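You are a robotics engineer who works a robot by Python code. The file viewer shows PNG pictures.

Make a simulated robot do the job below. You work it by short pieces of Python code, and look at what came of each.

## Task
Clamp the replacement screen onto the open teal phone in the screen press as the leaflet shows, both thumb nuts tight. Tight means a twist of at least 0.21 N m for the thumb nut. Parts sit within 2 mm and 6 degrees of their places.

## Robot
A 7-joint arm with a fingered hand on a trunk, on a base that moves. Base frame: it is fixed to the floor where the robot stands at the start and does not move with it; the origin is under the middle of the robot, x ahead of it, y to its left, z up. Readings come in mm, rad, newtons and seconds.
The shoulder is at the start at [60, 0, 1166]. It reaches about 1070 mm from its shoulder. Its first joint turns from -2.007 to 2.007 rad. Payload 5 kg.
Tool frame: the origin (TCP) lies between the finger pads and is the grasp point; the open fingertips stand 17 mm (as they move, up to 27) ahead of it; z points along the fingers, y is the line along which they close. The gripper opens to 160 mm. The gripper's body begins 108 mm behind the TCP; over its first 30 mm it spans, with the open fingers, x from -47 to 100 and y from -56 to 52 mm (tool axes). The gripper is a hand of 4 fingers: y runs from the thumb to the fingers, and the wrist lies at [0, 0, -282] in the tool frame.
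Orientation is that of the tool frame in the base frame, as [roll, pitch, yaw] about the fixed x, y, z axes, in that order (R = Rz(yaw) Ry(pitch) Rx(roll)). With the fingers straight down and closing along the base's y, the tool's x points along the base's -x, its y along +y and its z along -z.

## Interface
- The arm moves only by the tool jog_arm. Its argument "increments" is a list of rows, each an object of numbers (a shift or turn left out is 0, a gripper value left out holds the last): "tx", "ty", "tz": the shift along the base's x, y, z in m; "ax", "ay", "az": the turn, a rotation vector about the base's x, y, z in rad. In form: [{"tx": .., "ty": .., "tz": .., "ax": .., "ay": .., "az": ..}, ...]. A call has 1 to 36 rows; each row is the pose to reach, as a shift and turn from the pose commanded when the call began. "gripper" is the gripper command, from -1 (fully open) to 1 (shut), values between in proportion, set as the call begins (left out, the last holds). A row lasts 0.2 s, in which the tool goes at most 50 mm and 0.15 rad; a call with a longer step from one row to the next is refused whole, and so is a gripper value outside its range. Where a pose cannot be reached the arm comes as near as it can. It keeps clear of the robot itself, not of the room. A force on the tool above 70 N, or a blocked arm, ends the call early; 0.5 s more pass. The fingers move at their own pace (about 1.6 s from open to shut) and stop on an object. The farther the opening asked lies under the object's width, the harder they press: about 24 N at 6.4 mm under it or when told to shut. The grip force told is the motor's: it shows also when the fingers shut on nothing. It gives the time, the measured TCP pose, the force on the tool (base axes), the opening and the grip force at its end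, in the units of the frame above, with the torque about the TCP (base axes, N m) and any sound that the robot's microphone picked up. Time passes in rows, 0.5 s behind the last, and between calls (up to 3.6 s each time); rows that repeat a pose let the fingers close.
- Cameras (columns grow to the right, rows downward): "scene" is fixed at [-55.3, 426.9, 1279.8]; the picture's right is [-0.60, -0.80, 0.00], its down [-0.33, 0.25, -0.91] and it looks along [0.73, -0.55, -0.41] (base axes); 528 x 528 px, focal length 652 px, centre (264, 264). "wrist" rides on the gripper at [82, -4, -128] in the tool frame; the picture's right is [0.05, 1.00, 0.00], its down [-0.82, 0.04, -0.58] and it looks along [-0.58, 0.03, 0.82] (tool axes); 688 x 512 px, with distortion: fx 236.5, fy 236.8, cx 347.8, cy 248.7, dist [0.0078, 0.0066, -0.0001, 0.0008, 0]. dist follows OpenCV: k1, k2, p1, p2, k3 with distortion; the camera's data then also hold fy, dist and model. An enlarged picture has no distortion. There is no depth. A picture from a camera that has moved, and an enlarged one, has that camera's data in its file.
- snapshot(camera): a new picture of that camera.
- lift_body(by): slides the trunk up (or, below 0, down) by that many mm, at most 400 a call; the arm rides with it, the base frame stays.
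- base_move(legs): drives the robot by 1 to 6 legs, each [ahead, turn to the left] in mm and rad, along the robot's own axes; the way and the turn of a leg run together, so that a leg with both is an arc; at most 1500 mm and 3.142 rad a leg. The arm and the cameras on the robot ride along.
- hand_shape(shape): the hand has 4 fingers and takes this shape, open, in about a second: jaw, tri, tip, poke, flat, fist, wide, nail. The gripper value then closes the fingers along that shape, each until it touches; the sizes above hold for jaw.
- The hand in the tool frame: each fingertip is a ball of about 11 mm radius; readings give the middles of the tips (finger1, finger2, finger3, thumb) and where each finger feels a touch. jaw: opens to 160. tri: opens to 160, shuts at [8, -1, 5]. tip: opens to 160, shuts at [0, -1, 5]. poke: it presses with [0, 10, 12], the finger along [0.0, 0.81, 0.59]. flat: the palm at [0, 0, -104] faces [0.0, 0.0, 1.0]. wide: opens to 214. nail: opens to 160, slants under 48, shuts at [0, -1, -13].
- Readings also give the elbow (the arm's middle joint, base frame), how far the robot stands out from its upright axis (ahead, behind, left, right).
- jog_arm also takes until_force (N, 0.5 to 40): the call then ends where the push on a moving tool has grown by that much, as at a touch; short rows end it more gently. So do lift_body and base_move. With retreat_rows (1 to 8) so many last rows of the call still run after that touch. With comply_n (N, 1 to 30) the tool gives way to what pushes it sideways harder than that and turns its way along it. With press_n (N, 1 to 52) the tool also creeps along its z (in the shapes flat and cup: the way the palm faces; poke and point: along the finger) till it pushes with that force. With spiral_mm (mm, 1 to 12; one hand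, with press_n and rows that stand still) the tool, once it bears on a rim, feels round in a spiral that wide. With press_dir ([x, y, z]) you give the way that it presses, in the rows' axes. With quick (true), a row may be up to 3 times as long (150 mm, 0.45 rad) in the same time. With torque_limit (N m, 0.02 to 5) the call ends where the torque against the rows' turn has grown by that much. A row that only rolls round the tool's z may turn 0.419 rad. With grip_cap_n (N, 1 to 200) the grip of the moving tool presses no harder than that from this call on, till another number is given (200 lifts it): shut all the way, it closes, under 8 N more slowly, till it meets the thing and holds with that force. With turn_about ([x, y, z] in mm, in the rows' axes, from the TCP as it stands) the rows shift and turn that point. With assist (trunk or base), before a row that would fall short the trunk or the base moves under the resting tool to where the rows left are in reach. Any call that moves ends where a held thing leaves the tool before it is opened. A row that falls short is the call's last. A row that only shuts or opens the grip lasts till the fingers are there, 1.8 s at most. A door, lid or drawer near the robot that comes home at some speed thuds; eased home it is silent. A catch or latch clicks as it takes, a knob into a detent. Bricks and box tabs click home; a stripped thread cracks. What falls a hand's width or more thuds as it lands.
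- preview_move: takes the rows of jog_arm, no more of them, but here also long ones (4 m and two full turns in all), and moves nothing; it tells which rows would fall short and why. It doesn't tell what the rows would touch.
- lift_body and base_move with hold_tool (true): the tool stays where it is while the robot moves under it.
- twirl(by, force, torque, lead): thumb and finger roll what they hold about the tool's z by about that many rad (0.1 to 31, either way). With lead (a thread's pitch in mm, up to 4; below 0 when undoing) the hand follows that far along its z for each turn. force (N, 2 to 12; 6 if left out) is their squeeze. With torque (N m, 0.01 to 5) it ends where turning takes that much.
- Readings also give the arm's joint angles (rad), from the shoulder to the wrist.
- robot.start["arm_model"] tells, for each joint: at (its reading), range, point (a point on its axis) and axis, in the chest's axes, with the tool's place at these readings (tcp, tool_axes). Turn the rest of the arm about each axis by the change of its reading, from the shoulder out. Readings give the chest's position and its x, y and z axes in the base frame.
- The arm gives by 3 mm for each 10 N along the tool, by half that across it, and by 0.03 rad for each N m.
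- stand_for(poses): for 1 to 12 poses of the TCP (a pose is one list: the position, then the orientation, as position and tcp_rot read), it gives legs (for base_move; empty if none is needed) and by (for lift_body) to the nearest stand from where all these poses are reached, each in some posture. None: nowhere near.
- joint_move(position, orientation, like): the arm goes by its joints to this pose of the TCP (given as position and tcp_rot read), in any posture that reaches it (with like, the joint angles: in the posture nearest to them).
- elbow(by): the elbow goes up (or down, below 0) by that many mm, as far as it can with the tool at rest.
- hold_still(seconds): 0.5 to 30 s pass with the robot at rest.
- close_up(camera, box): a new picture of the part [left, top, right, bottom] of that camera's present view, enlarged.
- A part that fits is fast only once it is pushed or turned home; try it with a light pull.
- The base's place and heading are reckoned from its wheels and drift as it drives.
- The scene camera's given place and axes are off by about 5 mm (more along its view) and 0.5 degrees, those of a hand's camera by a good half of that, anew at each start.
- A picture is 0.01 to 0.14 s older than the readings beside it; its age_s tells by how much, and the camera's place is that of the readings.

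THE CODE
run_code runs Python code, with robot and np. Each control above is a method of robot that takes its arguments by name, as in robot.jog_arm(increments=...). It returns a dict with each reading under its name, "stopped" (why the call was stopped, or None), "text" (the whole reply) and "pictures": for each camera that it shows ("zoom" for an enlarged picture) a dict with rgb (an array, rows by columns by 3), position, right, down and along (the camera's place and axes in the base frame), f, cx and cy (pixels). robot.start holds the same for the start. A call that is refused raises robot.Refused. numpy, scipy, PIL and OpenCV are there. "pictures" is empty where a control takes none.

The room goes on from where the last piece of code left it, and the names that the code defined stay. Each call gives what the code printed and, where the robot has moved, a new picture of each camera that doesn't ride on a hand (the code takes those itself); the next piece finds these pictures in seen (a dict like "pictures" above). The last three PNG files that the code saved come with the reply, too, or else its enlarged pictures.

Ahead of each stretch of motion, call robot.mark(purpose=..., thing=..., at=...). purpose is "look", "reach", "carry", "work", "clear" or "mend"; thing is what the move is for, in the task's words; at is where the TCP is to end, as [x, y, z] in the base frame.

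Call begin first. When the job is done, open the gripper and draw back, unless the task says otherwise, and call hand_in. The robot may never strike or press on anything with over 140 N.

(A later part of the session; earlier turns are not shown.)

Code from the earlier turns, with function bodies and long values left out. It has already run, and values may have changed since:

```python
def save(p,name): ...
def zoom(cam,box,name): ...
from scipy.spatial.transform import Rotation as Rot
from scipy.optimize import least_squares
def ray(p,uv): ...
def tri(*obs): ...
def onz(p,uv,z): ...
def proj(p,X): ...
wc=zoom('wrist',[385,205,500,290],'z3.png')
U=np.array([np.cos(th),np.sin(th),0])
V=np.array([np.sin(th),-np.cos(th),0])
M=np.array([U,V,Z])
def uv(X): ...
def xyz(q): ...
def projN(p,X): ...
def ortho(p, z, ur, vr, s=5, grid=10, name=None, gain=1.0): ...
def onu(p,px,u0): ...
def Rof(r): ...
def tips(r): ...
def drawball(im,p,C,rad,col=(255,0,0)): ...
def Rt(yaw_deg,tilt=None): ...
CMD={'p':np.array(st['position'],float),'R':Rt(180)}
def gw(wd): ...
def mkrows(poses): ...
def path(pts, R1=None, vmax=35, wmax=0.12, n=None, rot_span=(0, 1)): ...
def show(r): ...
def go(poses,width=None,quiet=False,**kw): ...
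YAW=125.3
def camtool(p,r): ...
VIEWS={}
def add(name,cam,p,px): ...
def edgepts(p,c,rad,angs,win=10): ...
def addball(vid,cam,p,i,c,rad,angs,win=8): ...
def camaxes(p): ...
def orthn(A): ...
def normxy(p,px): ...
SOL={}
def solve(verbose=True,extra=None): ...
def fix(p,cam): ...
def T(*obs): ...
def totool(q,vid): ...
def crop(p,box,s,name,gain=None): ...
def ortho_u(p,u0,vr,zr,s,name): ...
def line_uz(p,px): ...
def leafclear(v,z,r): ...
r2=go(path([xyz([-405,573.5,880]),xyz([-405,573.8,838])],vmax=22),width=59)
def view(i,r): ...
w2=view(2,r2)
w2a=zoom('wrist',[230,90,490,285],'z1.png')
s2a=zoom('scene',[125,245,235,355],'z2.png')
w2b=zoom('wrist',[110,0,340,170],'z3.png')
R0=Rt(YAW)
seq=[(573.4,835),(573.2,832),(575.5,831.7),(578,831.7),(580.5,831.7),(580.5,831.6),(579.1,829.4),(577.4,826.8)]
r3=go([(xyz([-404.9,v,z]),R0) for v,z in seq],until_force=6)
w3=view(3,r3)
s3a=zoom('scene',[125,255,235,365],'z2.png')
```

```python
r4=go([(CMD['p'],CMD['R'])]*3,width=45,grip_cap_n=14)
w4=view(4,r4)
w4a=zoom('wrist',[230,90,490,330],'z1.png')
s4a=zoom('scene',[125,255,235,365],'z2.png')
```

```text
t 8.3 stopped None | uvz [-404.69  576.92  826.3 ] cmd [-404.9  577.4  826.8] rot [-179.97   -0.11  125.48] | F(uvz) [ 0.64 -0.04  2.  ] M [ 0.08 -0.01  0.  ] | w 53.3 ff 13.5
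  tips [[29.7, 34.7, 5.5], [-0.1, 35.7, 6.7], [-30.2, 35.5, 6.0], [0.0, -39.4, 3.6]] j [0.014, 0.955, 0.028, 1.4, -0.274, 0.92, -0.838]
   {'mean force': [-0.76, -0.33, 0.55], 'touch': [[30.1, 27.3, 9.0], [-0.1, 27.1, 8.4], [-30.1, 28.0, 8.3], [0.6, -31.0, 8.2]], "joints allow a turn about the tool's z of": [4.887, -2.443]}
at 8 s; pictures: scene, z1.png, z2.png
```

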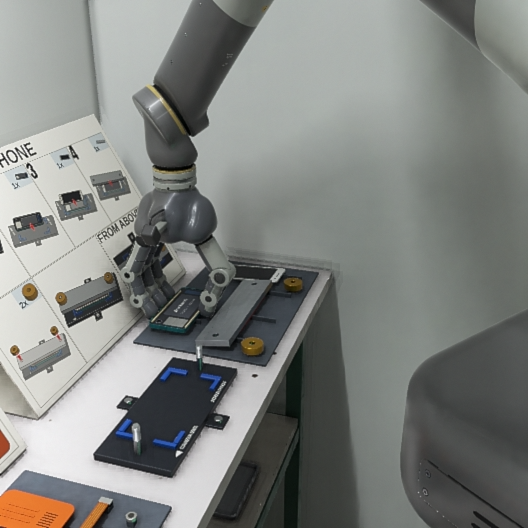

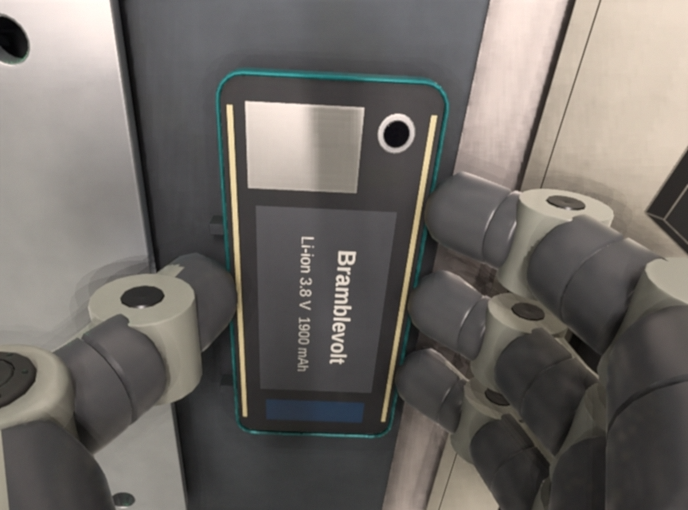

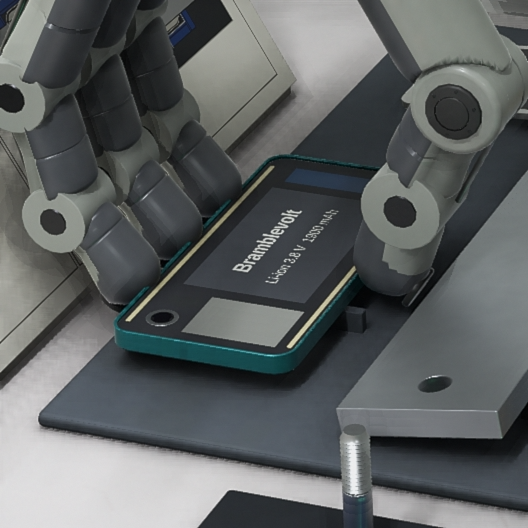

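```python
robot.mark(purpose='carry',thing='open teal phone',at=[float(x) for x in xyz([-187.7,494.7,826])])
lift=[(xyz([-404.9,577.4,z]),R0) for z in (829,835,845)]
keep=CMD['p'].copy();CMD['p']=lift[-1][0]
pp=path([xyz([-404.9,575,905]),xyz([-330,520,915]),xyz([-188,494.2,925]),xyz([-188,494.2,900]),xyz([-188,494.2,852])],vmax=32)
CMD['p']=keep
print(np.array([uv(p) for p,_ in pp]))
r5=go(lift+pp[1:])
w5=view(5,r5)
w5a=zoom('wrist',[200,0,500,225],'z1.png')
w5b=zoom('wrist',[200,170,500,395],'z2.png')
s5a=zoom('scene',[90,320,250,480],'z3.png')
```

```text
[[-404.71  577.08  849.67]
 [-401.56  574.46  863.04]
 [-388.57  566.2   880.41]
 [-364.91  553.77  894.15]
 [-338.23  541.73  902.46]
 [-310.34  530.6   907.45]
 [-281.76  520.39  909.85]
 [-252.78  511.1   909.52]
 [-223.85  502.82  905.1 ]
 [-198.06  496.37  891.65]
 [-188.79  494.35  870.71]
 [-188.01  494.2   856.68]
 [-188.    494.2   852.  ]]
t 9.6 stopped stopped in row 5: the held thing left the tool; the commanded pose is now the measured one | uvz [-405.31  577.46  842.5 ] cmd [-405.31  577.46  842.5 ] rot [179.91  -0.11 125.48] | F(uvz) [-0.01 -0.5  -0.1 ] M [0.   0.   0.03] | w 45.2 ff 0.2
  tips [[30.3, 31.7, 6.2], [0.5, 31.8, 6.4], [-30.3, 32.5, 5.9], [0.2, -35.0, 3.7]] j [0.014, 0.925, 0.03, 1.403, -0.281, 0.946, -0.846]
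   {"joints allow a turn about the tool's z of": [4.887, -2.443], 'stopped in row 5': 'the held thing left the tool; the commanded pose is now the measured one'}
at 10 s; pictures: scene, z1.png, z2.png, z3.png
```

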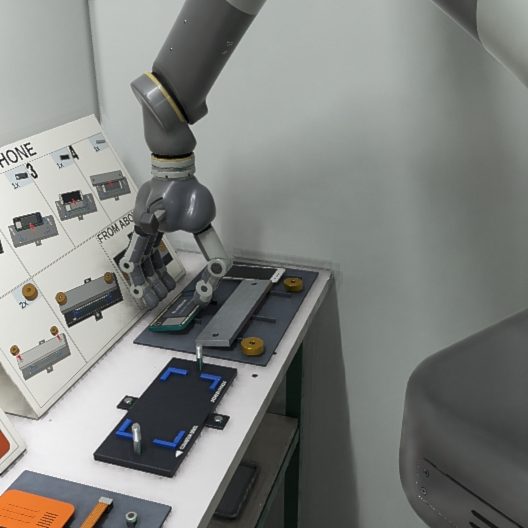

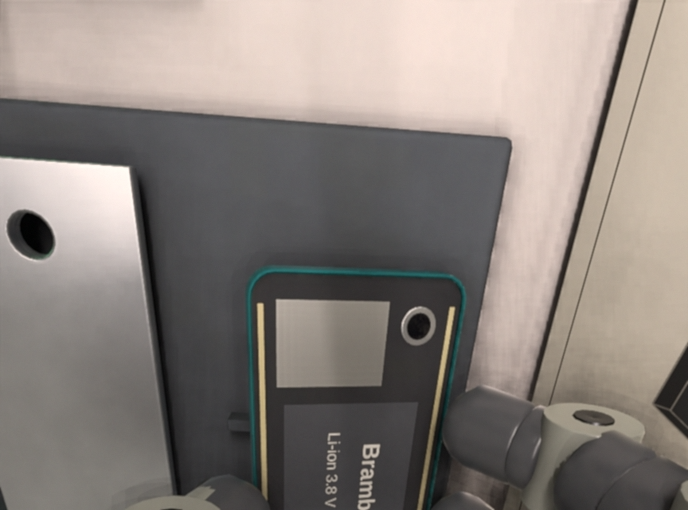

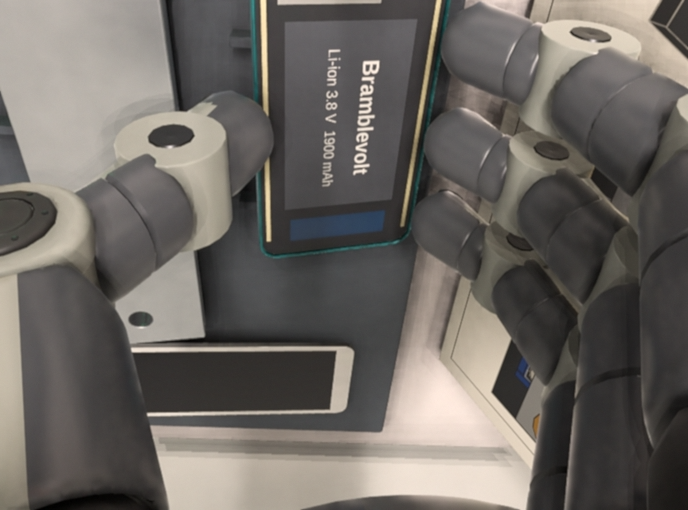

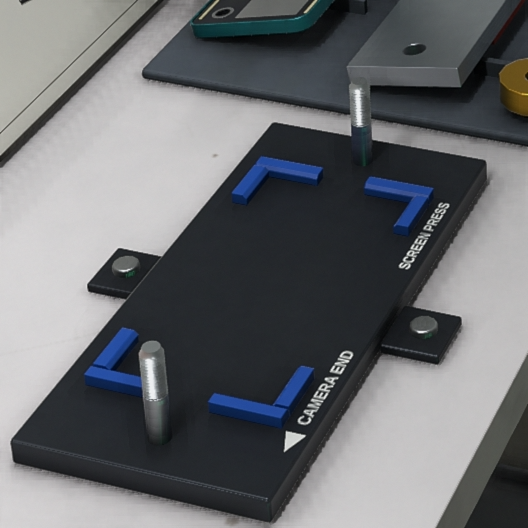

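```python
s5b=zoom('scene',[140,265,228,353],'z1.png')
w5c=zoom('wrist',[290,105,430,210],'z2.png')
w5d=zoom('wrist',[290,195,430,300],'z3.png')
```

```text
at 10 s; pictures: z1.png, z2.png, z3.png
```

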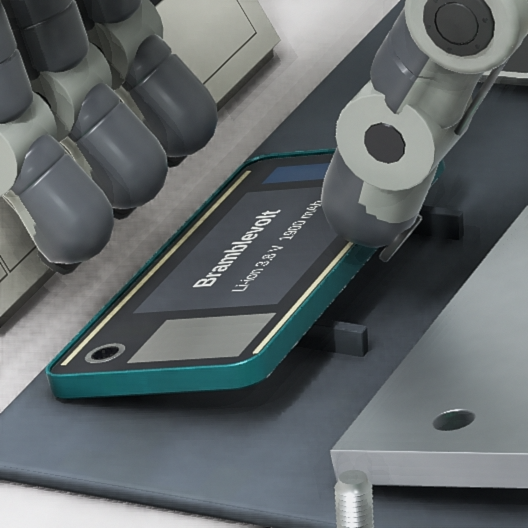

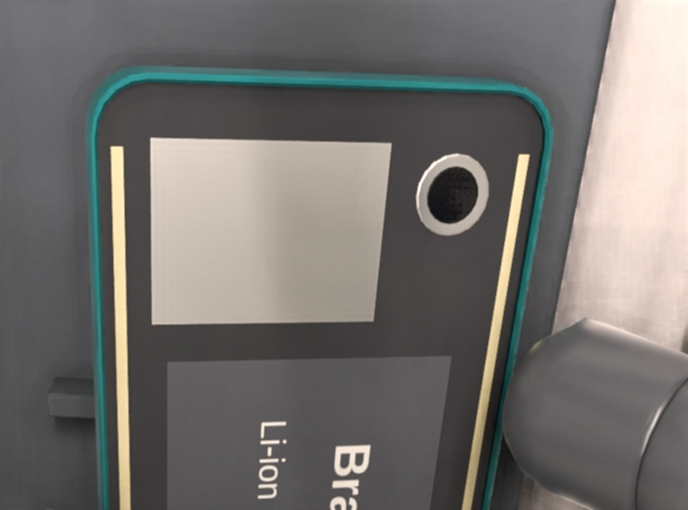

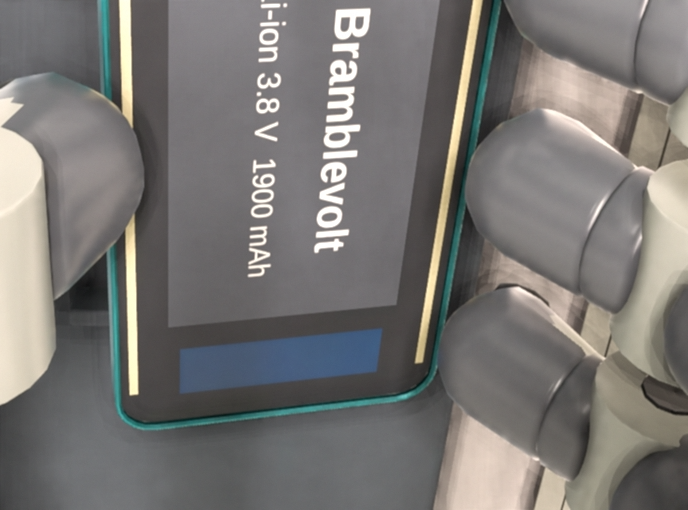

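```python
def wfix(p,r):
    mp,mR=SOL['mount'];R=Rof(r);q=dict(p);A=R@mR
    q['position']=np.array(r['position'])+R@mp;q['right']=A[:,0];q['down']=A[:,1];q['along']=A[:,2];return q
sfix=lambda p:fix(p,'s')
PH=dict(strip2=(54,-26,0),strip1=(-54,-26,0),strip3=(-54,26,0),strip4=(54,26,0),plate_a=(33,-22,0),plate_b=(55,-22,0),plate_c=(33,8,0),plate_d=(55,8,0),
 batt_a=(-40,20,0),batt_b=(-40,-20,0),batt_c=(28,-20,0),batt_d=(28,20,0),ring=(49.2,16.9,0),blue_a=(-45,-18,0),blue_b=(-55,-18,0),blue_c=(-55,18,0),blue_d=(-45,18,0))
# object frame given in (u,v,z) components; note (u,v,z) is left-handed, so work in base axes with a,b,c -> U,V,Z
def fitpose(model,obs,c0,rv0=(0,0,0),show_=True):
    def pts(x,Q): return xyz(x[:3])+Rot.from_rotvec(x[3:]).apply(np.array(Q,float)@M)
    def res(x):
        out=[]
        for p,d in obs:
            X=pts(x,[model[k] for k in d]);mx,my=projN(p,X);q=np.array(list(d.values()),float);out+=list(mx-q[:,0])+list(my-q[:,1])
        return np.array(out)
    s=least_squares(res,np.r_[c0,rv0],loss='soft_l1',f_scale=2);x=s.x;R=Rot.from_rotvec(x[3:]).as_matrix()
    a=uv(R@U);b=uv(R@V)
    if show_: print('centre',x[:3],'a',np.round(a,4).tolist(),'b',np.round(b,4).tolist(),'rms',np.sqrt(np.mean(res(x)**2)).round(2))
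    return xyz(x[:3]),R
oS=(sfix(s5b),dict(plate_d=(127,362),plate_c=(163,320),plate_a=(276,313),plate_b=(240,356),ring=(105,353),batt_d=(133,313),batt_a=(239,193),strip3=(248,171),strip4=(62,364),strip2=(256,353),blue_d=(262,183),blue_c=(276,167)))
oW=[(wfix(w5c,r5),dict(plate_b=(150,138),plate_d=(391.5,143.5),plate_c=(373,321),plate_a=(152,324),ring=(452.5,194),strip2=(117,146.5),strip4=(523.5,154.5),batt_c=(167,362),batt_d=(451,356))),
    (wfix(w5d,r5),dict(batt_b=(168.5,326),batt_a=(396,304),strip1=(134,395),strip3=(419.5,363),blue_a=(180,349),blue_b=(180,393),blue_c=(377,371),blue_d=(381,329)))]
fitpose(PH,[oS],(-404,578,815));fitpose(PH,oW,(-404,578,815));phc,phR=fitpose(PH,[oS]+oW,(-404,578,815))
for q in [(0,-29,1),(0,-29,-6),(0,29,1),(0,29,-6)]: print(q,uv(phc+phR@(np.array(q,float)@M)))
print('rail end',T(('s',s5b,(365,328)),(0,wc,(386,147))))
```

```text
centre [-401.28  576.02  818.08] a [1.0, -0.0059, 0.0051] b [0.0069, 0.975, -0.2219] rms 1.64
centre [-405.63  576.58  815.31] a [1.0, -0.0029, -0.002] b [0.0024, 0.9736, -0.2283] rms 0.47
centre [-405.38  576.69  815.89] a [1.0, -0.0028, 0.0029] b [0.0034, 0.974, -0.2264] rms 2.82
(0, -29, 1) [-405.48  548.67  823.43]
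(0, -29, -6) [-405.47  547.09  816.61]
(0, 29, 1) [-405.28  605.16  810.3 ]
(0, 29, -6) [-405.27  603.58  803.48]
rail end (array([-387.73,  539.92,  810.95]), [0.35, 0.35])
at 10 s; pictures: none, as the robot has not moved
```

```python
print(camtool(w5,r5)[0], camtool(w4,r4)[0], camtool(w3,r3)[0])
for i in (3,4): VIEWS.pop(i,None)
for k,px in oS[1].items(): 
    if k in ('plate_d','plate_c','plate_a','plate_b','ring','batt_d','batt_a','strip3','strip4','strip2','blue_d','blue_c'): add('p5_'+k,'s',s5b,px)
for p,(_,d) in zip((w5c,w5d),oW):
    for k,px in d.items():
        if k in oS[1]: add('p5_'+k,5,p,px)
add('bar_holeN',5,w5a,(31,234.5));add('bar_c2',5,w5a,(132,167));add('bar_holeF',5,w5b,(140,319));add('bar_c4',5,w5b,(205,338));add('scr_blk_botL',5,w5b,(336,351.5));add('scr_blk_botR',5,w5b,(330.5,408.5));add('tray_c',5,w5b,(383,430))
solve(False)
oW2=[(fix(p,5),d) for p,(_,d) in zip((w5c,w5d),oW)]
phc,phR=fitpose(PH,[(sfix(s5b),oS[1])]+oW2,(-404,578,815))
for q in [(0,-29,1),(0,-29,-6),(0,29,1),(0,29,-6)]: print(q,uv(phc+phR@(np.array(q,float)@M)))
```

```text
[  83.     -3.21 -126.94] [  81.79   -3.   -127.53] [  81.94   -2.86 -127.45]
px rms 0.7538746056861442 ball rms mm 0.4419048933647905
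scene [-0.39 -1.81 -3.85 -3.12 -1.93 -1.66] mount [  80.34   -7.6  -127.99] [ 0.5   2.16 -6.68] given [  81.99   -3.92 -126.65] [ 0.33 -0.48  0.16] radii [-0.26 -0.09]
view 0 d(read) [ 0.07  0.68 -0.01] [2.32 0.71 1.35] tool-cmd [-0.05 -0.01 -0.11] [ 0.82  2.82 -0.25]
view 1 d(read) [ 0.26 -0.75 -0.33] [-0.03 -1.03 -0.35] tool-cmd [ 0.68  0.28 -0.93] [-1.62  1.97  2.75]
view 2 d(read) [-0.41 -0.15  0.02] [-1.43  0.28 -0.61] tool-cmd [ 0.03  0.37 -1.08] [-3.02  3.28  2.49]
view 5 d(read) [0.64 0.67 0.36] [-0.81  0.57  0.31] tool-cmd [0.64 0.67 0.36] [-0.81  0.57  0.31]
big [('ph_batt_c', 's', np.float64(3.5)), ('ph_plate_b', 's', np.float64(4.1)), ('p5_plate_c', 's', np.float64(3.1)), ('p5_batt_a', 's', np.float64(6.1))]
centre [-404.79  577.25  816.05] a [1.0, -0.0035, 0.002] b [0.0039, 0.9742, -0.2258] rms 1.19
(0, -29, 1) [-404.9   549.22  823.57]
(0, -29, -6) [-404.89  547.64  816.75]
(0, 29, 1) [-404.68  605.72  810.47]
(0, 29, -6) [-404.67  604.14  803.66]
at 10 s; pictures: none, as the robot has not moved
```

```python
CMD['p'],CMD['R']=SOL['tools'][5][0].copy(),SOL['tools'][5][1].copy()
robot.mark(purpose='mend',thing='open teal phone',at=[float(x) for x in xyz([-405.3,569.5,821])])
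Rg=Rt(YAW,-U*np.radians(0.7))
r6=go([(xyz([-405.3,578.1,z]),Rg) for z in (842,837,831,826,823,821.2)],width=59,until_force=4)
s6=zoom('scene',[125,255,235,365],'z1.png')
w6=zoom('wrist',[230,90,490,330],'z2.png')
```

```text
t 11.6 stopped stopped in row 6: the force on the tool changed by as much as was asked; the commanded pose now lies on the row's line, as far along as the tool got | uvz [-406.17  579.55  822.7 ] cmd [-406.17  579.55  822.7 ] rot [179.28   0.34 125.54] | F(uvz) [-0.4   0.57  2.  ] M [ 0.1   0.03 -0.01] | w 58.6 ff 0.0
  tips [[29.9, 40.3, 6.5], [-0.2, 39.9, 5.7], [-29.8, 40.6, 6.7], [0.0, -41.6, 3.8]] j [0.016, 0.955, 0.031, 1.407, -0.269, 0.895, -0.829]
   {'touch': [None, None, None, [3.7, -44.7, 17.4]], "joints allow a turn about the tool's z of": [4.887, -2.618], 'stopped in row 6': "the force on the tool changed by as much as was asked; the commanded pose now lies on the row's line, as far along as the tool got"}
at 12 s; pictures: scene, z1.png, z2.png
```

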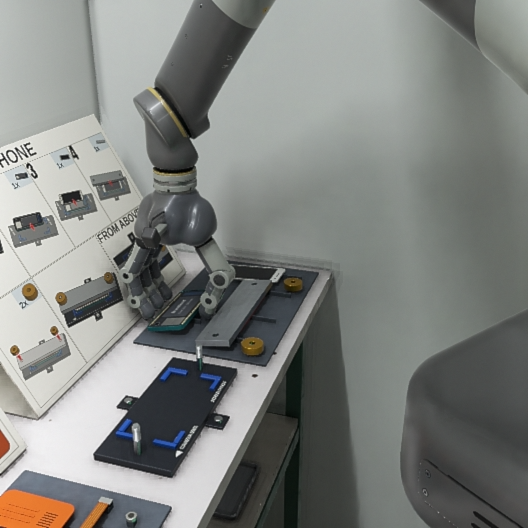

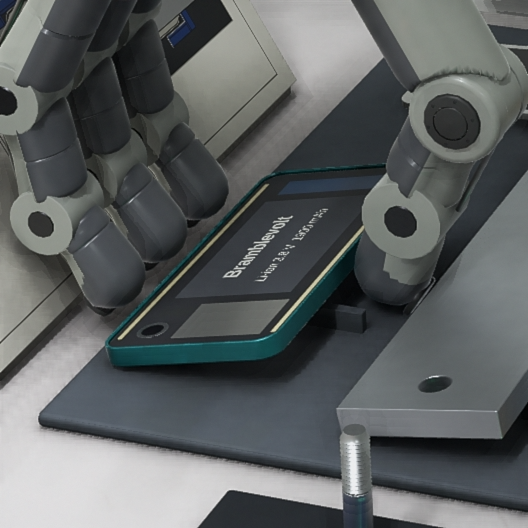

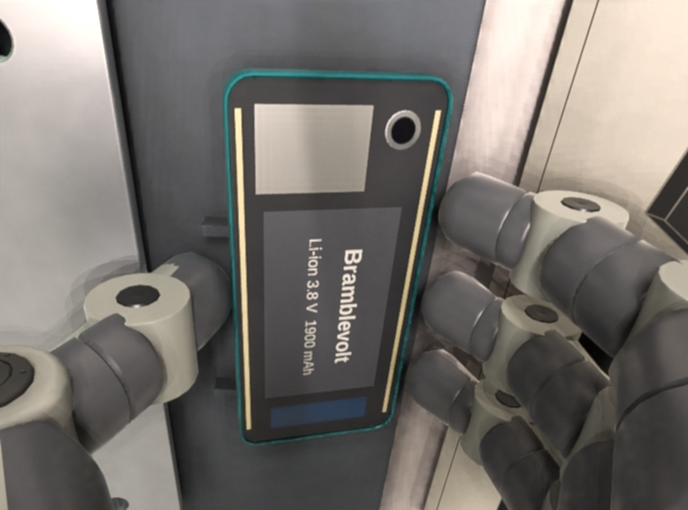

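```python
p0=uv(CMD['p']);Rc=CMD['R']
r7=go([(xyz(p0+[0.3,dv,0.9]),Rc) for dv in (-0.5,-2.5,-5,-7.5,-9.5)],until_force=10)
s7=zoom('scene',[125,255,275,405],'z1.png')
w7=zoom('wrist',[230,90,490,330],'z2.png')
```

```text
t 13.1 stopped None | uvz [-406.19  570.22  823.7 ] cmd [-405.87  570.05  823.6 ] rot [179.22   0.29 125.36] | F(uvz) [0.63 3.26 1.3 ] M [-0.02  0.01 -0.09] | w 58.9 ff 0.1
  tips [[29.9, 40.3, 6.5], [-0.2, 39.9, 5.7], [-29.8, 40.6, 6.7], [0.0, -41.6, 3.8]] j [0.028, 0.937, 0.033, 1.443, -0.262, 0.869, -0.831]
   {'touch': [None, None, None, [-1.7, -54.5, 6.7]], "joints allow a turn about the tool's z of": [4.887, -2.618]}
at 13 s; pictures: scene, z1.png, z2.png
```

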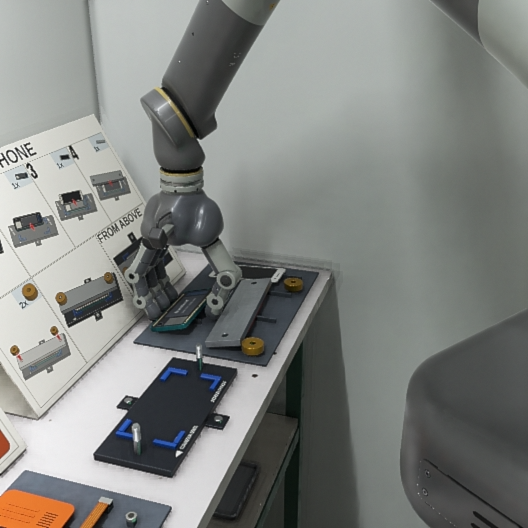

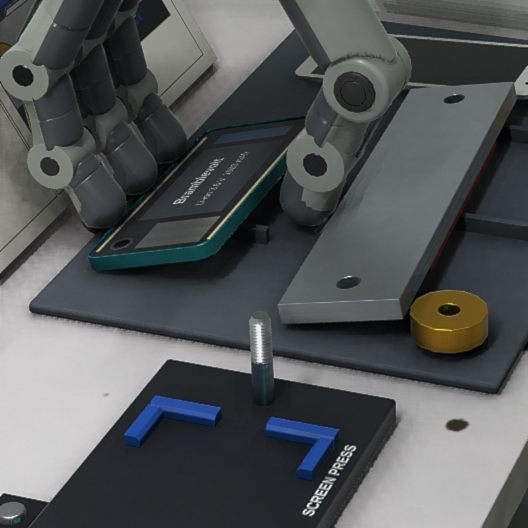

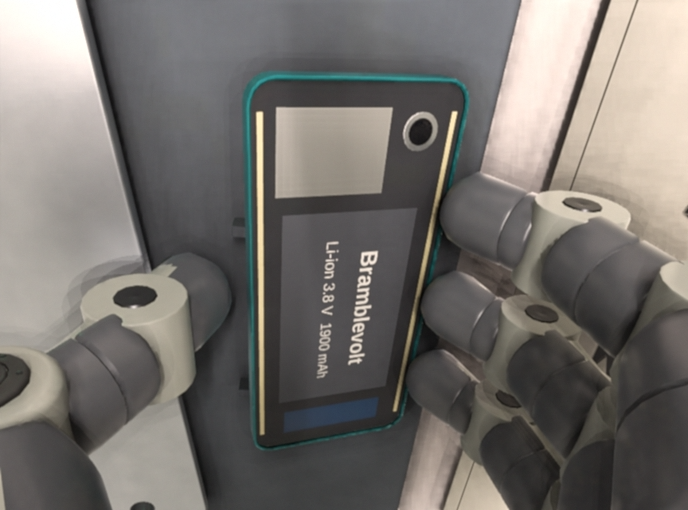

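```python
s7a=zoom('scene',[140,265,228,353],'z1.png')
w7a=zoom('wrist',[300,110,440,215],'z2.png')
w7b=zoom('wrist',[300,205,440,310],'z3.png')
```

```text
at 14 s; pictures: z1.png, z2.png, z3.png
```

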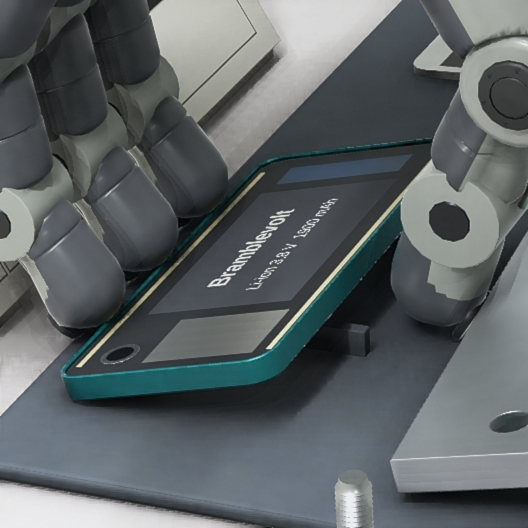

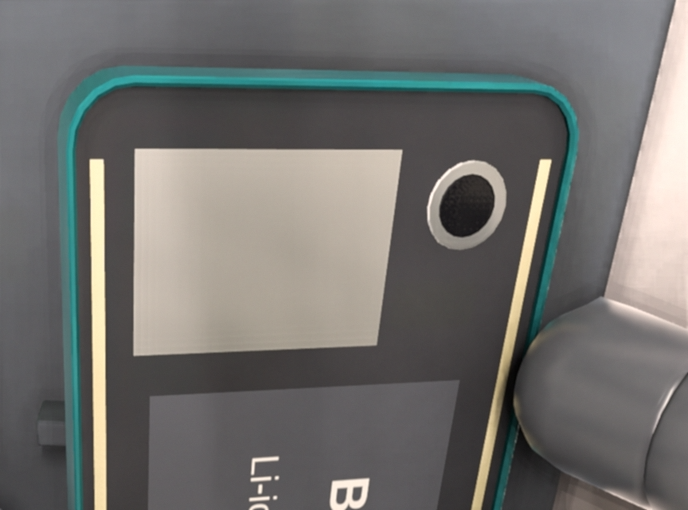

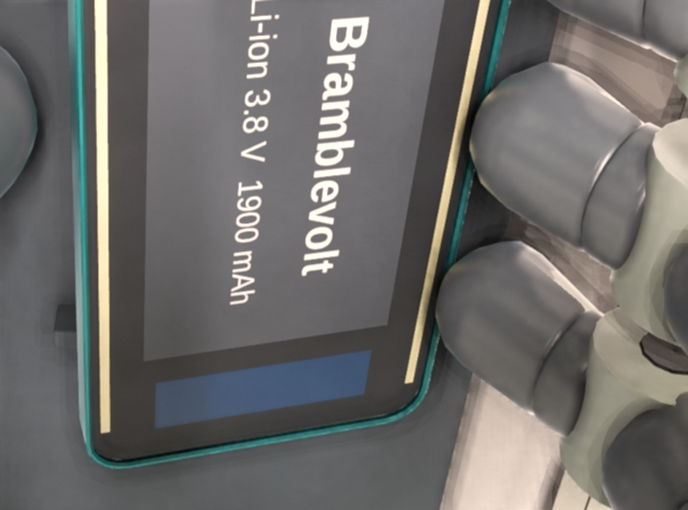

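```python
def intool(p):
    mp,mR=SOL['mount'];q=dict(p);q['position']=mp;q['right']=mR[:,0];q['down']=mR[:,1];q['along']=mR[:,2];return q
def fitjoint(model,oS,oW,r,c0,rv0=(0,0,0),sig=1.0):
    # joint fit of object pose and tool pose (prior: reading)
    def pts(x,Q): return xyz(x[:3])+Rot.from_rotvec(x[3:6]).apply(np.array(Q,float)@M)
    def tool(x): return np.array(r['position'])+x[6:9],Rot.from_rotvec(x[9:12]/1000).as_matrix()@Rof(r)
    def res(x):
        out=[];tp,tR=tool(x)
        for p,d in oS:
            mx,my=projN(sfix(p),pts(x,[model[k] for k in d]));q=np.array(list(d.values()),float);out+=list((mx-q[:,0])/1.5)+list((my-q[:,1])/1.5)
        for p,d in oW:
            mx,my=projN(intool(p),(pts(x,[model[k] for k in d])-tp)@tR);q=np.array(list(d.values()),float);out+=list(mx-q[:,0])+list(my-q[:,1])
        return np.r_[out,x[6:9]/sig,x[9:12]/2]
    s=least_squares(res,np.r_[c0,rv0,np.zeros(6)],loss='soft_l1',f_scale=2);x=s.x;R=Rot.from_rotvec(x[3:6]).as_matrix();tp,tR=tool(x)
    print('centre',x[:3],'a',np.round(uv(R@U),4).tolist(),'b',np.round(uv(R@V),4).tolist(),'rms',np.sqrt(np.mean(res(x)**2)).round(2))
    print('tool',uv(tp),'d',uv(x[6:9]),uv(x[9:12]),'obj in tool',tR.T@(xyz(x[:3])-tp))
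    return xyz(x[:3]),R,tp,tR
oS=[(s7a,dict(plate_d=(143,363),plate_c=(179,320),plate_a=(290,309),plate_b=(253,353),ring=(120,353.5),batt_d=(149,313),strip3=(263,172),strip4=(79,365),strip2=(269,348),blue_d=(277,184),blue_c=(291,168),blue_b=(412,155)))]
oW=[(w7a,dict(plate_b=(134.5,149),plate_d=(402.5,150),plate_c=(376.5,345),plate_a=(134,355.5),ring=(467,204),strip2=(97,159),strip4=(546,159.5),batt_c=(150,396),batt_d=(459,380))),
    (w7b,dict(batt_b=(144,360),batt_a=(388,325),strip1=(105,433),strip3=(409,383),blue_a=(155,383),blue_b=(155,428),blue_c=(366,393),blue_d=(371,351)))]
phc,phR,tp,tR=fitjoint(PH,oS,oW,r7,(-404,572,816))
cs=[uv(phc+phR@(np.array(q,float)@M)) for q in [(0,-29,1),(0,-29,-6),(0,29,1),(0,29,-6),(0,0,-2.5)]];print(np.array(cs))
print('rail end',cs[1][1]+(cs[3][1]-cs[1][1])*(cs[1][2]-810.95)/(cs[1][2]-cs[3][2]))
print('tips',np.array([uv(tp+tR@np.array(t)) for t in r7['fingertips']]))
```

```text
centre [-406.36  574.02  816.19] a [1.0, -0.0008, -0.0005] b [0.0007, 0.9657, -0.2597] rms 0.58
tool [-406.58  569.7   823.47] d [-0.39 -0.53 -0.23] [-0.45  0.72  0.07] obj in tool [0.25 4.22 7.34]
[[-406.37  546.27  824.68]
 [-406.38  544.46  817.92]
 [-406.34  602.28  809.62]
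 [-406.34  600.47  802.86]
 [-406.36  573.37  813.77]]
rail end 570.3904340745321
tips [[-376.65  610.05  817.41]
 [-406.75  609.67  818.34]
 [-436.35  610.42  817.47]
 [-406.64  528.15  819.09]]
at 14 s; pictures: none, as the robot has not moved
```

```python
b7=zoom('scene',[190,290,278,378],'z1.png');b7f=zoom('scene',[225,245,313,333],'z2.png')
ortho(sfix(s7),819.3,(-540,-310),(420,560),4,name='o1.png',gain=1.3);
```

```text
at 14 s; pictures: z1.png, z2.png, o1.png
```

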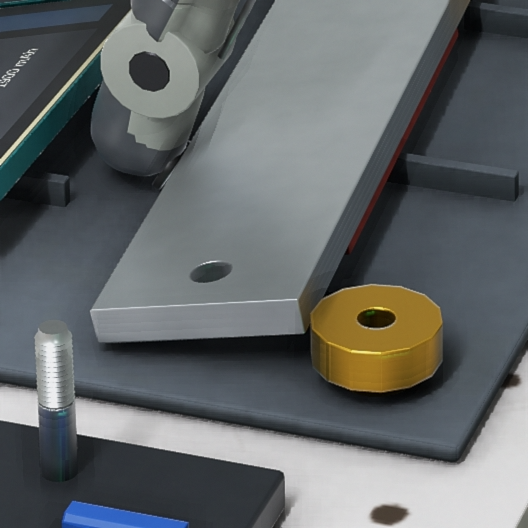

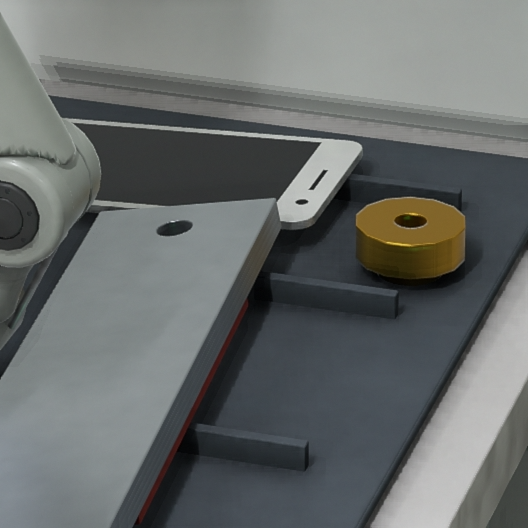

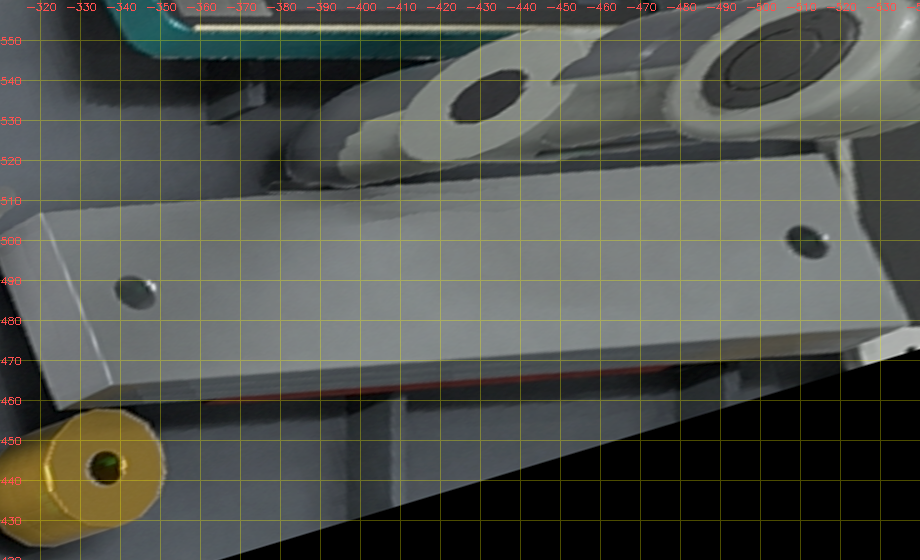

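```python
def about(point,rotvec,shift=(0,0,0)):
    Q=Rot.from_rotvec(rotvec).as_matrix();return (point+Q@(CMD['p']-point)+xyz(shift),Q@CMD['R'])
thc=CMD['p']+CMD['R']@np.array([0,-41.6,3.8])
r8=go([about(thc,U*np.radians(1.0)*f,(0,-3.0*f,-0.2*f)) for f in (0.35,0.7,1.0)],until_force=10)
p0=CMD['p'].copy();Rc=CMD['R']
r9=go([(p0+xyz([0,2.2,0]),Rc)]*3,width=63.5)
s9=zoom('scene',[125,255,275,405],'z1.png')
w9=zoom('wrist',[230,90,490,330],'z2.png')
```

```text
t 15.1 stopped None | uvz [-403.76  568.51  824.2 ] cmd [-405.87  567.11  822.67] rot [179.91   0.29 125.48] | F(uvz) [0.03 2.72 1.7 ] M [0.06 0.02 0.01] | w 59.3 ff 0.1
  tips [[29.9, 40.3, 6.5], [-0.2, 39.9, 5.7], [-29.8, 40.6, 6.7], [0.0, -41.6, 3.8]] j [0.021, 0.939, 0.028, 1.44, -0.271, 0.887, -0.829]
   {'touch': [[34.2, 38.7, 17.1], None, None, [-0.8, -53.8, 6.9]], "joints allow a turn about the tool's z of": [4.887, -2.618]}
t 16.2 stopped None | uvz [-404.31  569.47  823.7 ] cmd [-405.87  569.31  822.67] rot [-179.97    0.29  125.48] | F(uvz) [-0.66  2.84  0.8 ] M [0.03 0.01 0.  ] | w 65.0 ff 0.2
  tips [[29.8, 43.3, 6.5], [0.2, 41.9, 6.0], [-30.1, 42.2, 5.6], [0.1, -46.0, 4.0]] j [0.017, 0.942, 0.026, 1.431, -0.274, 0.894, -0.829]
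   {'mean force': [1.92, 1.92, 0.89], 'touch': [None, None, None, [-1.5, -57.7, 7.3]], "joints allow a turn about the tool's z of": [4.887, -2.618]}
at 16 s; pictures: scene, z1.png, z2.png
```

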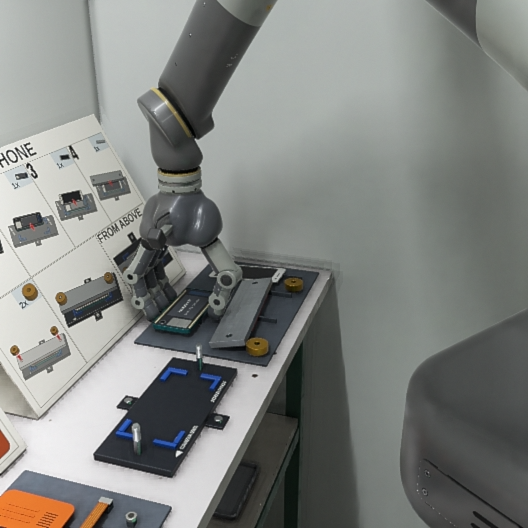

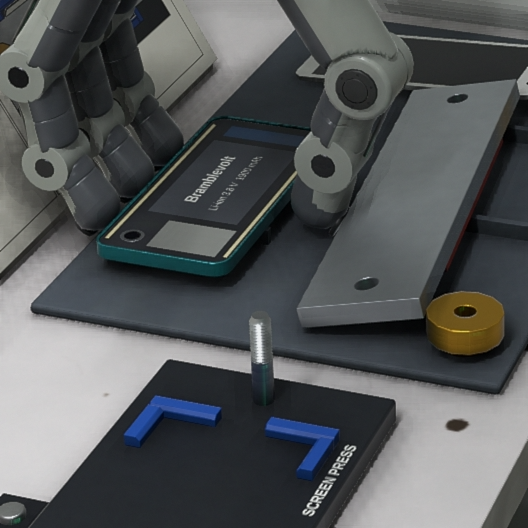

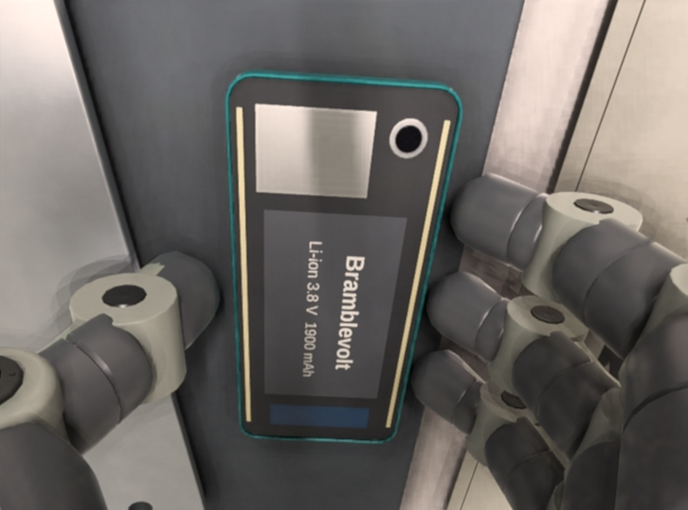

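```python
robot.mark(purpose='reach',thing='open teal phone',at=[float(x) for x in xyz([-405.3,569.5,822.5])])
p0=CMD['p'].copy();Rc=CMD['R']
r10=go([(p0+xyz([0,-0.3,-0.7]),Rc)]*3,width=45,grip_cap_n=14)
s10=zoom('scene',[140,265,228,353],'z1.png')
w10=zoom('wrist',[230,90,490,330],'z2.png')
```

```text
t 17.5 stopped None | uvz [-406.12  566.84  824.5 ] cmd [-405.87  569.01  821.97] rot [179.85   0.29 125.48] | F(uvz) [-0.39  0.21  1.6 ] M [-0.16 -0.    0.03] | w 53.1 ff 14.3
  tips [[29.5, 38.3, 6.3], [0.2, 38.6, 6.0], [-30.4, 37.8, 7.3], [0.5, -37.7, 4.0]] j [0.021, 0.941, 0.028, 1.438, -0.269, 0.885, -0.829]
   {'mean force': [0.35, 0.5, 2.6], 'touch': [[31.7, 30.7, 6.8], [0.9, 33.6, 11.2], [-29.4, 30.9, 7.9], [0.6, -29.0, 5.4]], "joints allow a turn about the tool's z of": [4.887, -2.618]}
at 18 s; pictures: scene, z1.png, z2.png
```

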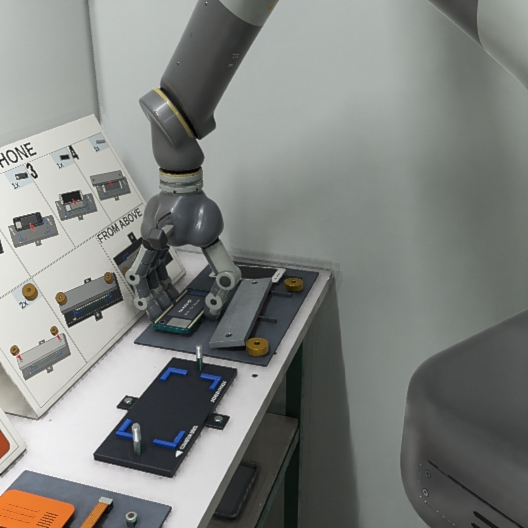

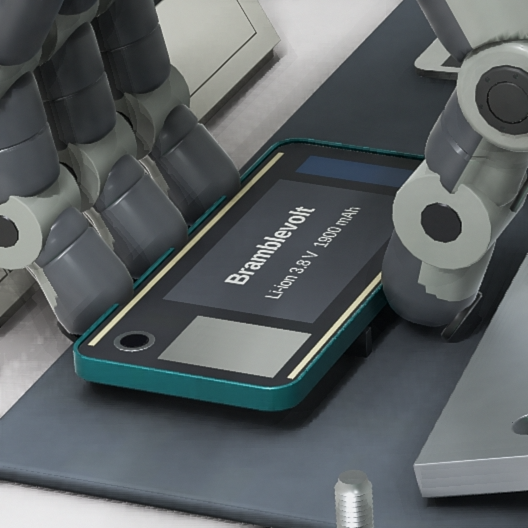

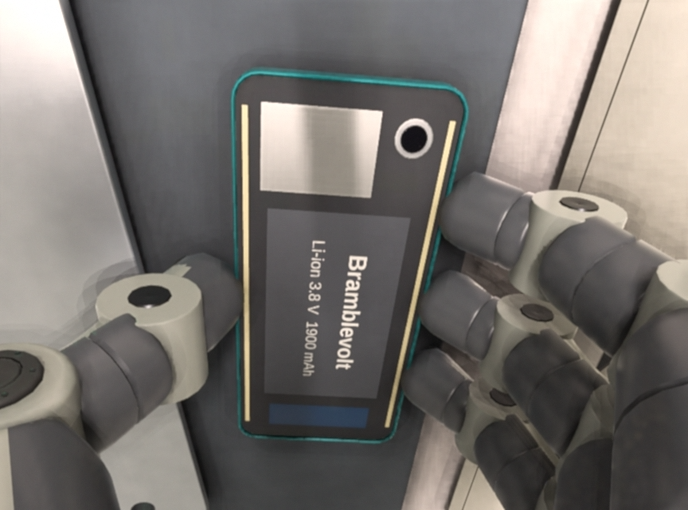

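```python
robot.mark(purpose='carry',thing='open teal phone',at=[float(x) for x in xyz([-187.7,492.5,826])])
p0=CMD['p'].copy();Rc=CMD['R']
r11=go([(p0+xyz([0,0,dz]),Rc) for dz in (2,5,10,16,22)])
s11=zoom('scene',[140,255,228,343],'z1.png')
w11=zoom('wrist',[230,90,490,330],'z2.png')
```

```text
t 18.9 stopped None | uvz [-405.42  568.44  846.7 ] cmd [-405.87  569.01  843.97] rot [-179.97    0.29  125.48] | F(uvz) [-0.65 -0.46 -0.6 ] M [ 0.03 -0.01 -0.03] | w 53.0 ff 13.8
  tips [[29.5, 38.3, 6.3], [1.0, 37.7, 7.2], [-30.4, 37.8, 7.3], [0.5, -37.7, 4.0]] j [0.019, 0.904, 0.026, 1.44, -0.281, 0.927, -0.841]
   {'touch': [[29.5, 29.2, 6.1], [-0.2, 30.3, 7.0], [-30.6, 28.5, 6.3], [-0.4, -29.0, 5.5]], "joints allow a turn about the tool's z of": [4.887, -2.443]}
at 19 s; pictures: scene, z1.png, z2.png
```

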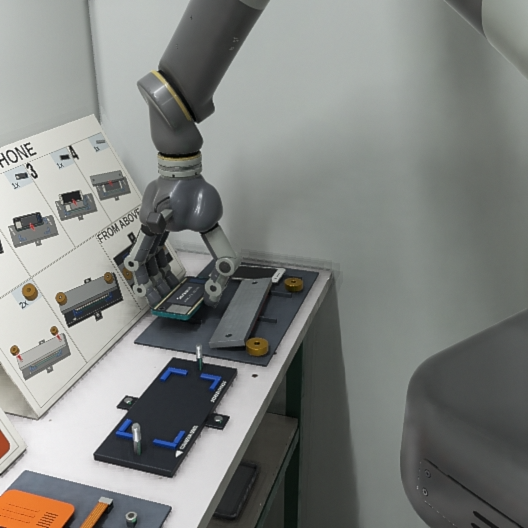

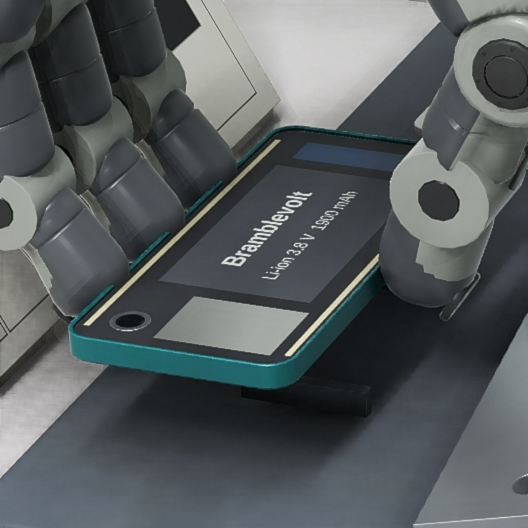

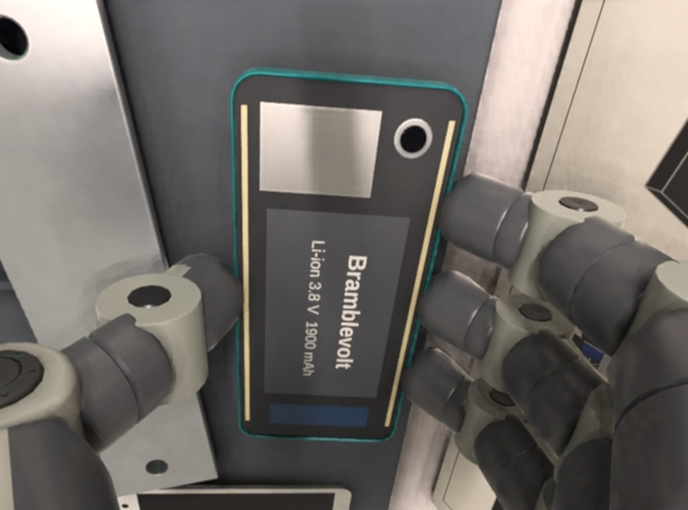

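```python
pp=path([xyz([-405,567,900]),xyz([-330,520,910]),xyz([-188,493,920]),xyz([-188,493,895]),xyz([-188,493,840])],vmax=28)
print(np.array([uv(p) for p,_ in pp]).round(0).tolist())
r12=go(pp)
w12=view(12,r12)
w12a=zoom('wrist',[250,30,470,195],'z1.png')
w12b=zoom('wrist',[270,190,440,320],'z2.png')
s12=zoom('scene',[90,325,240,475],'z3.png')
```

```text
[[-406.0, 569.0, 847.0], [-404.0, 567.0, 858.0], [-395.0, 562.0, 872.0], [-376.0, 553.0, 885.0], [-353.0, 543.0, 894.0], [-329.0, 534.0, 900.0], [-304.0, 525.0, 903.0], [-279.0, 517.0, 905.0], [-254.0, 510.0, 904.0], [-229.0, 503.0, 901.0], [-205.0, 497.0, 891.0], [-191.0, 494.0, 872.0], [-188.0, 493.0, 854.0], [-188.0, 493.0, 844.0], [-188.0, 493.0, 840.0]]
t 22.2 stopped None | uvz [-187.51  490.66  840.2 ] cmd [-188.  493.  840.] rot [-179.45    0.17  125.36] | F(uvz) [-0.03  0.22 -0.6 ] M [-0.    0.02  0.01] | w 53.0 ff 14.0
  tips [[29.5, 38.3, 6.3], [0.0, 38.4, 6.0], [-30.0, 36.8, 6.3], [-0.5, -38.7, 4.3]] j [-0.251, 0.628, 0.04, 2.049, -0.204, 0.548, -0.415]
   {'touch': [[31.7, 29.4, 6.1], [-0.1, 29.6, 5.4], [-30.4, 28.5, 6.0], [-0.2, -28.9, 5.4]], "joints allow a turn about the tool's z of": [4.887, -3.142]}
at 22 s; pictures: scene, z1.png, z2.png, z3.png
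```

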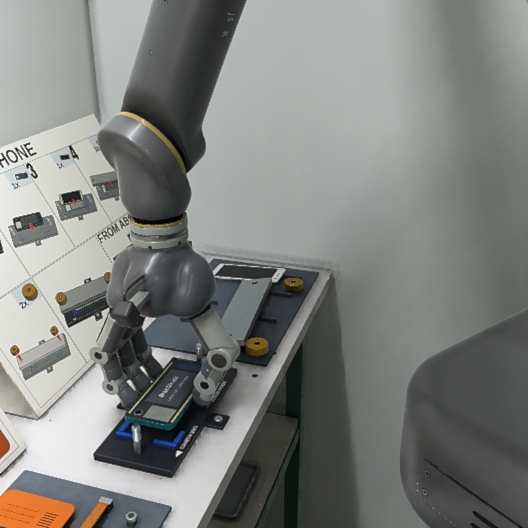

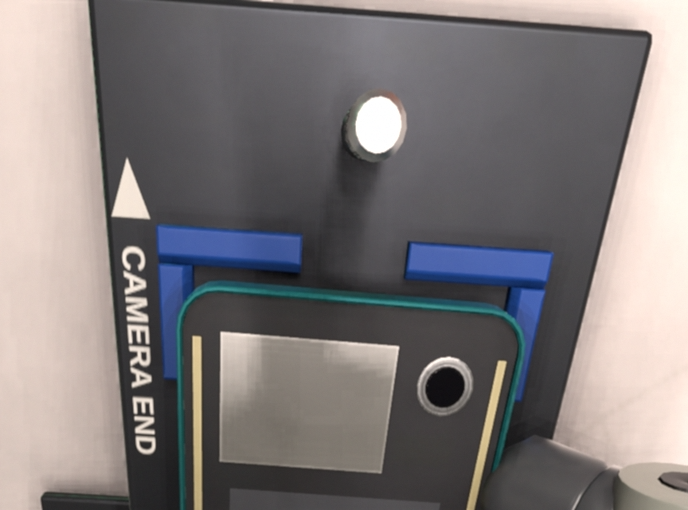

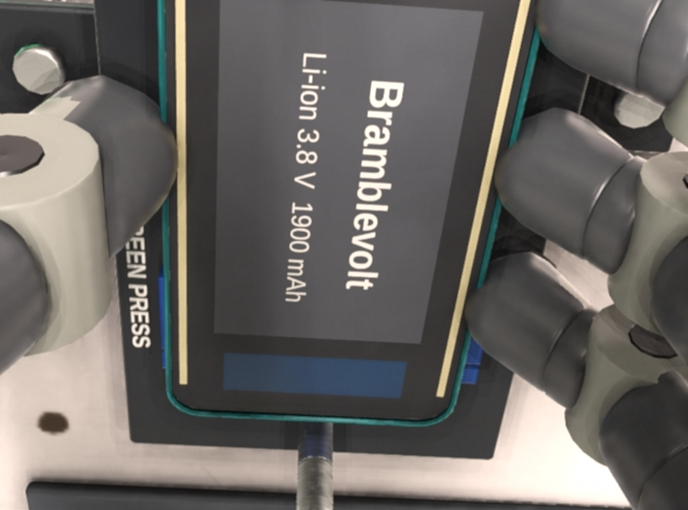

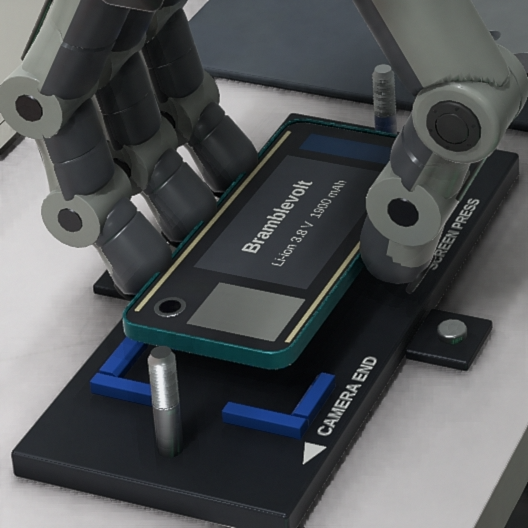

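```python
s12a=zoom('scene',[117,345,205,433],'z1.png')
w12c=zoom('wrist',[290,260,405,345],'z2.png')
w12d=zoom('wrist',[280,75,430,187],'z3.png')
```

```text
at 22 s; pictures: z1.png, z2.png, z3.png
```

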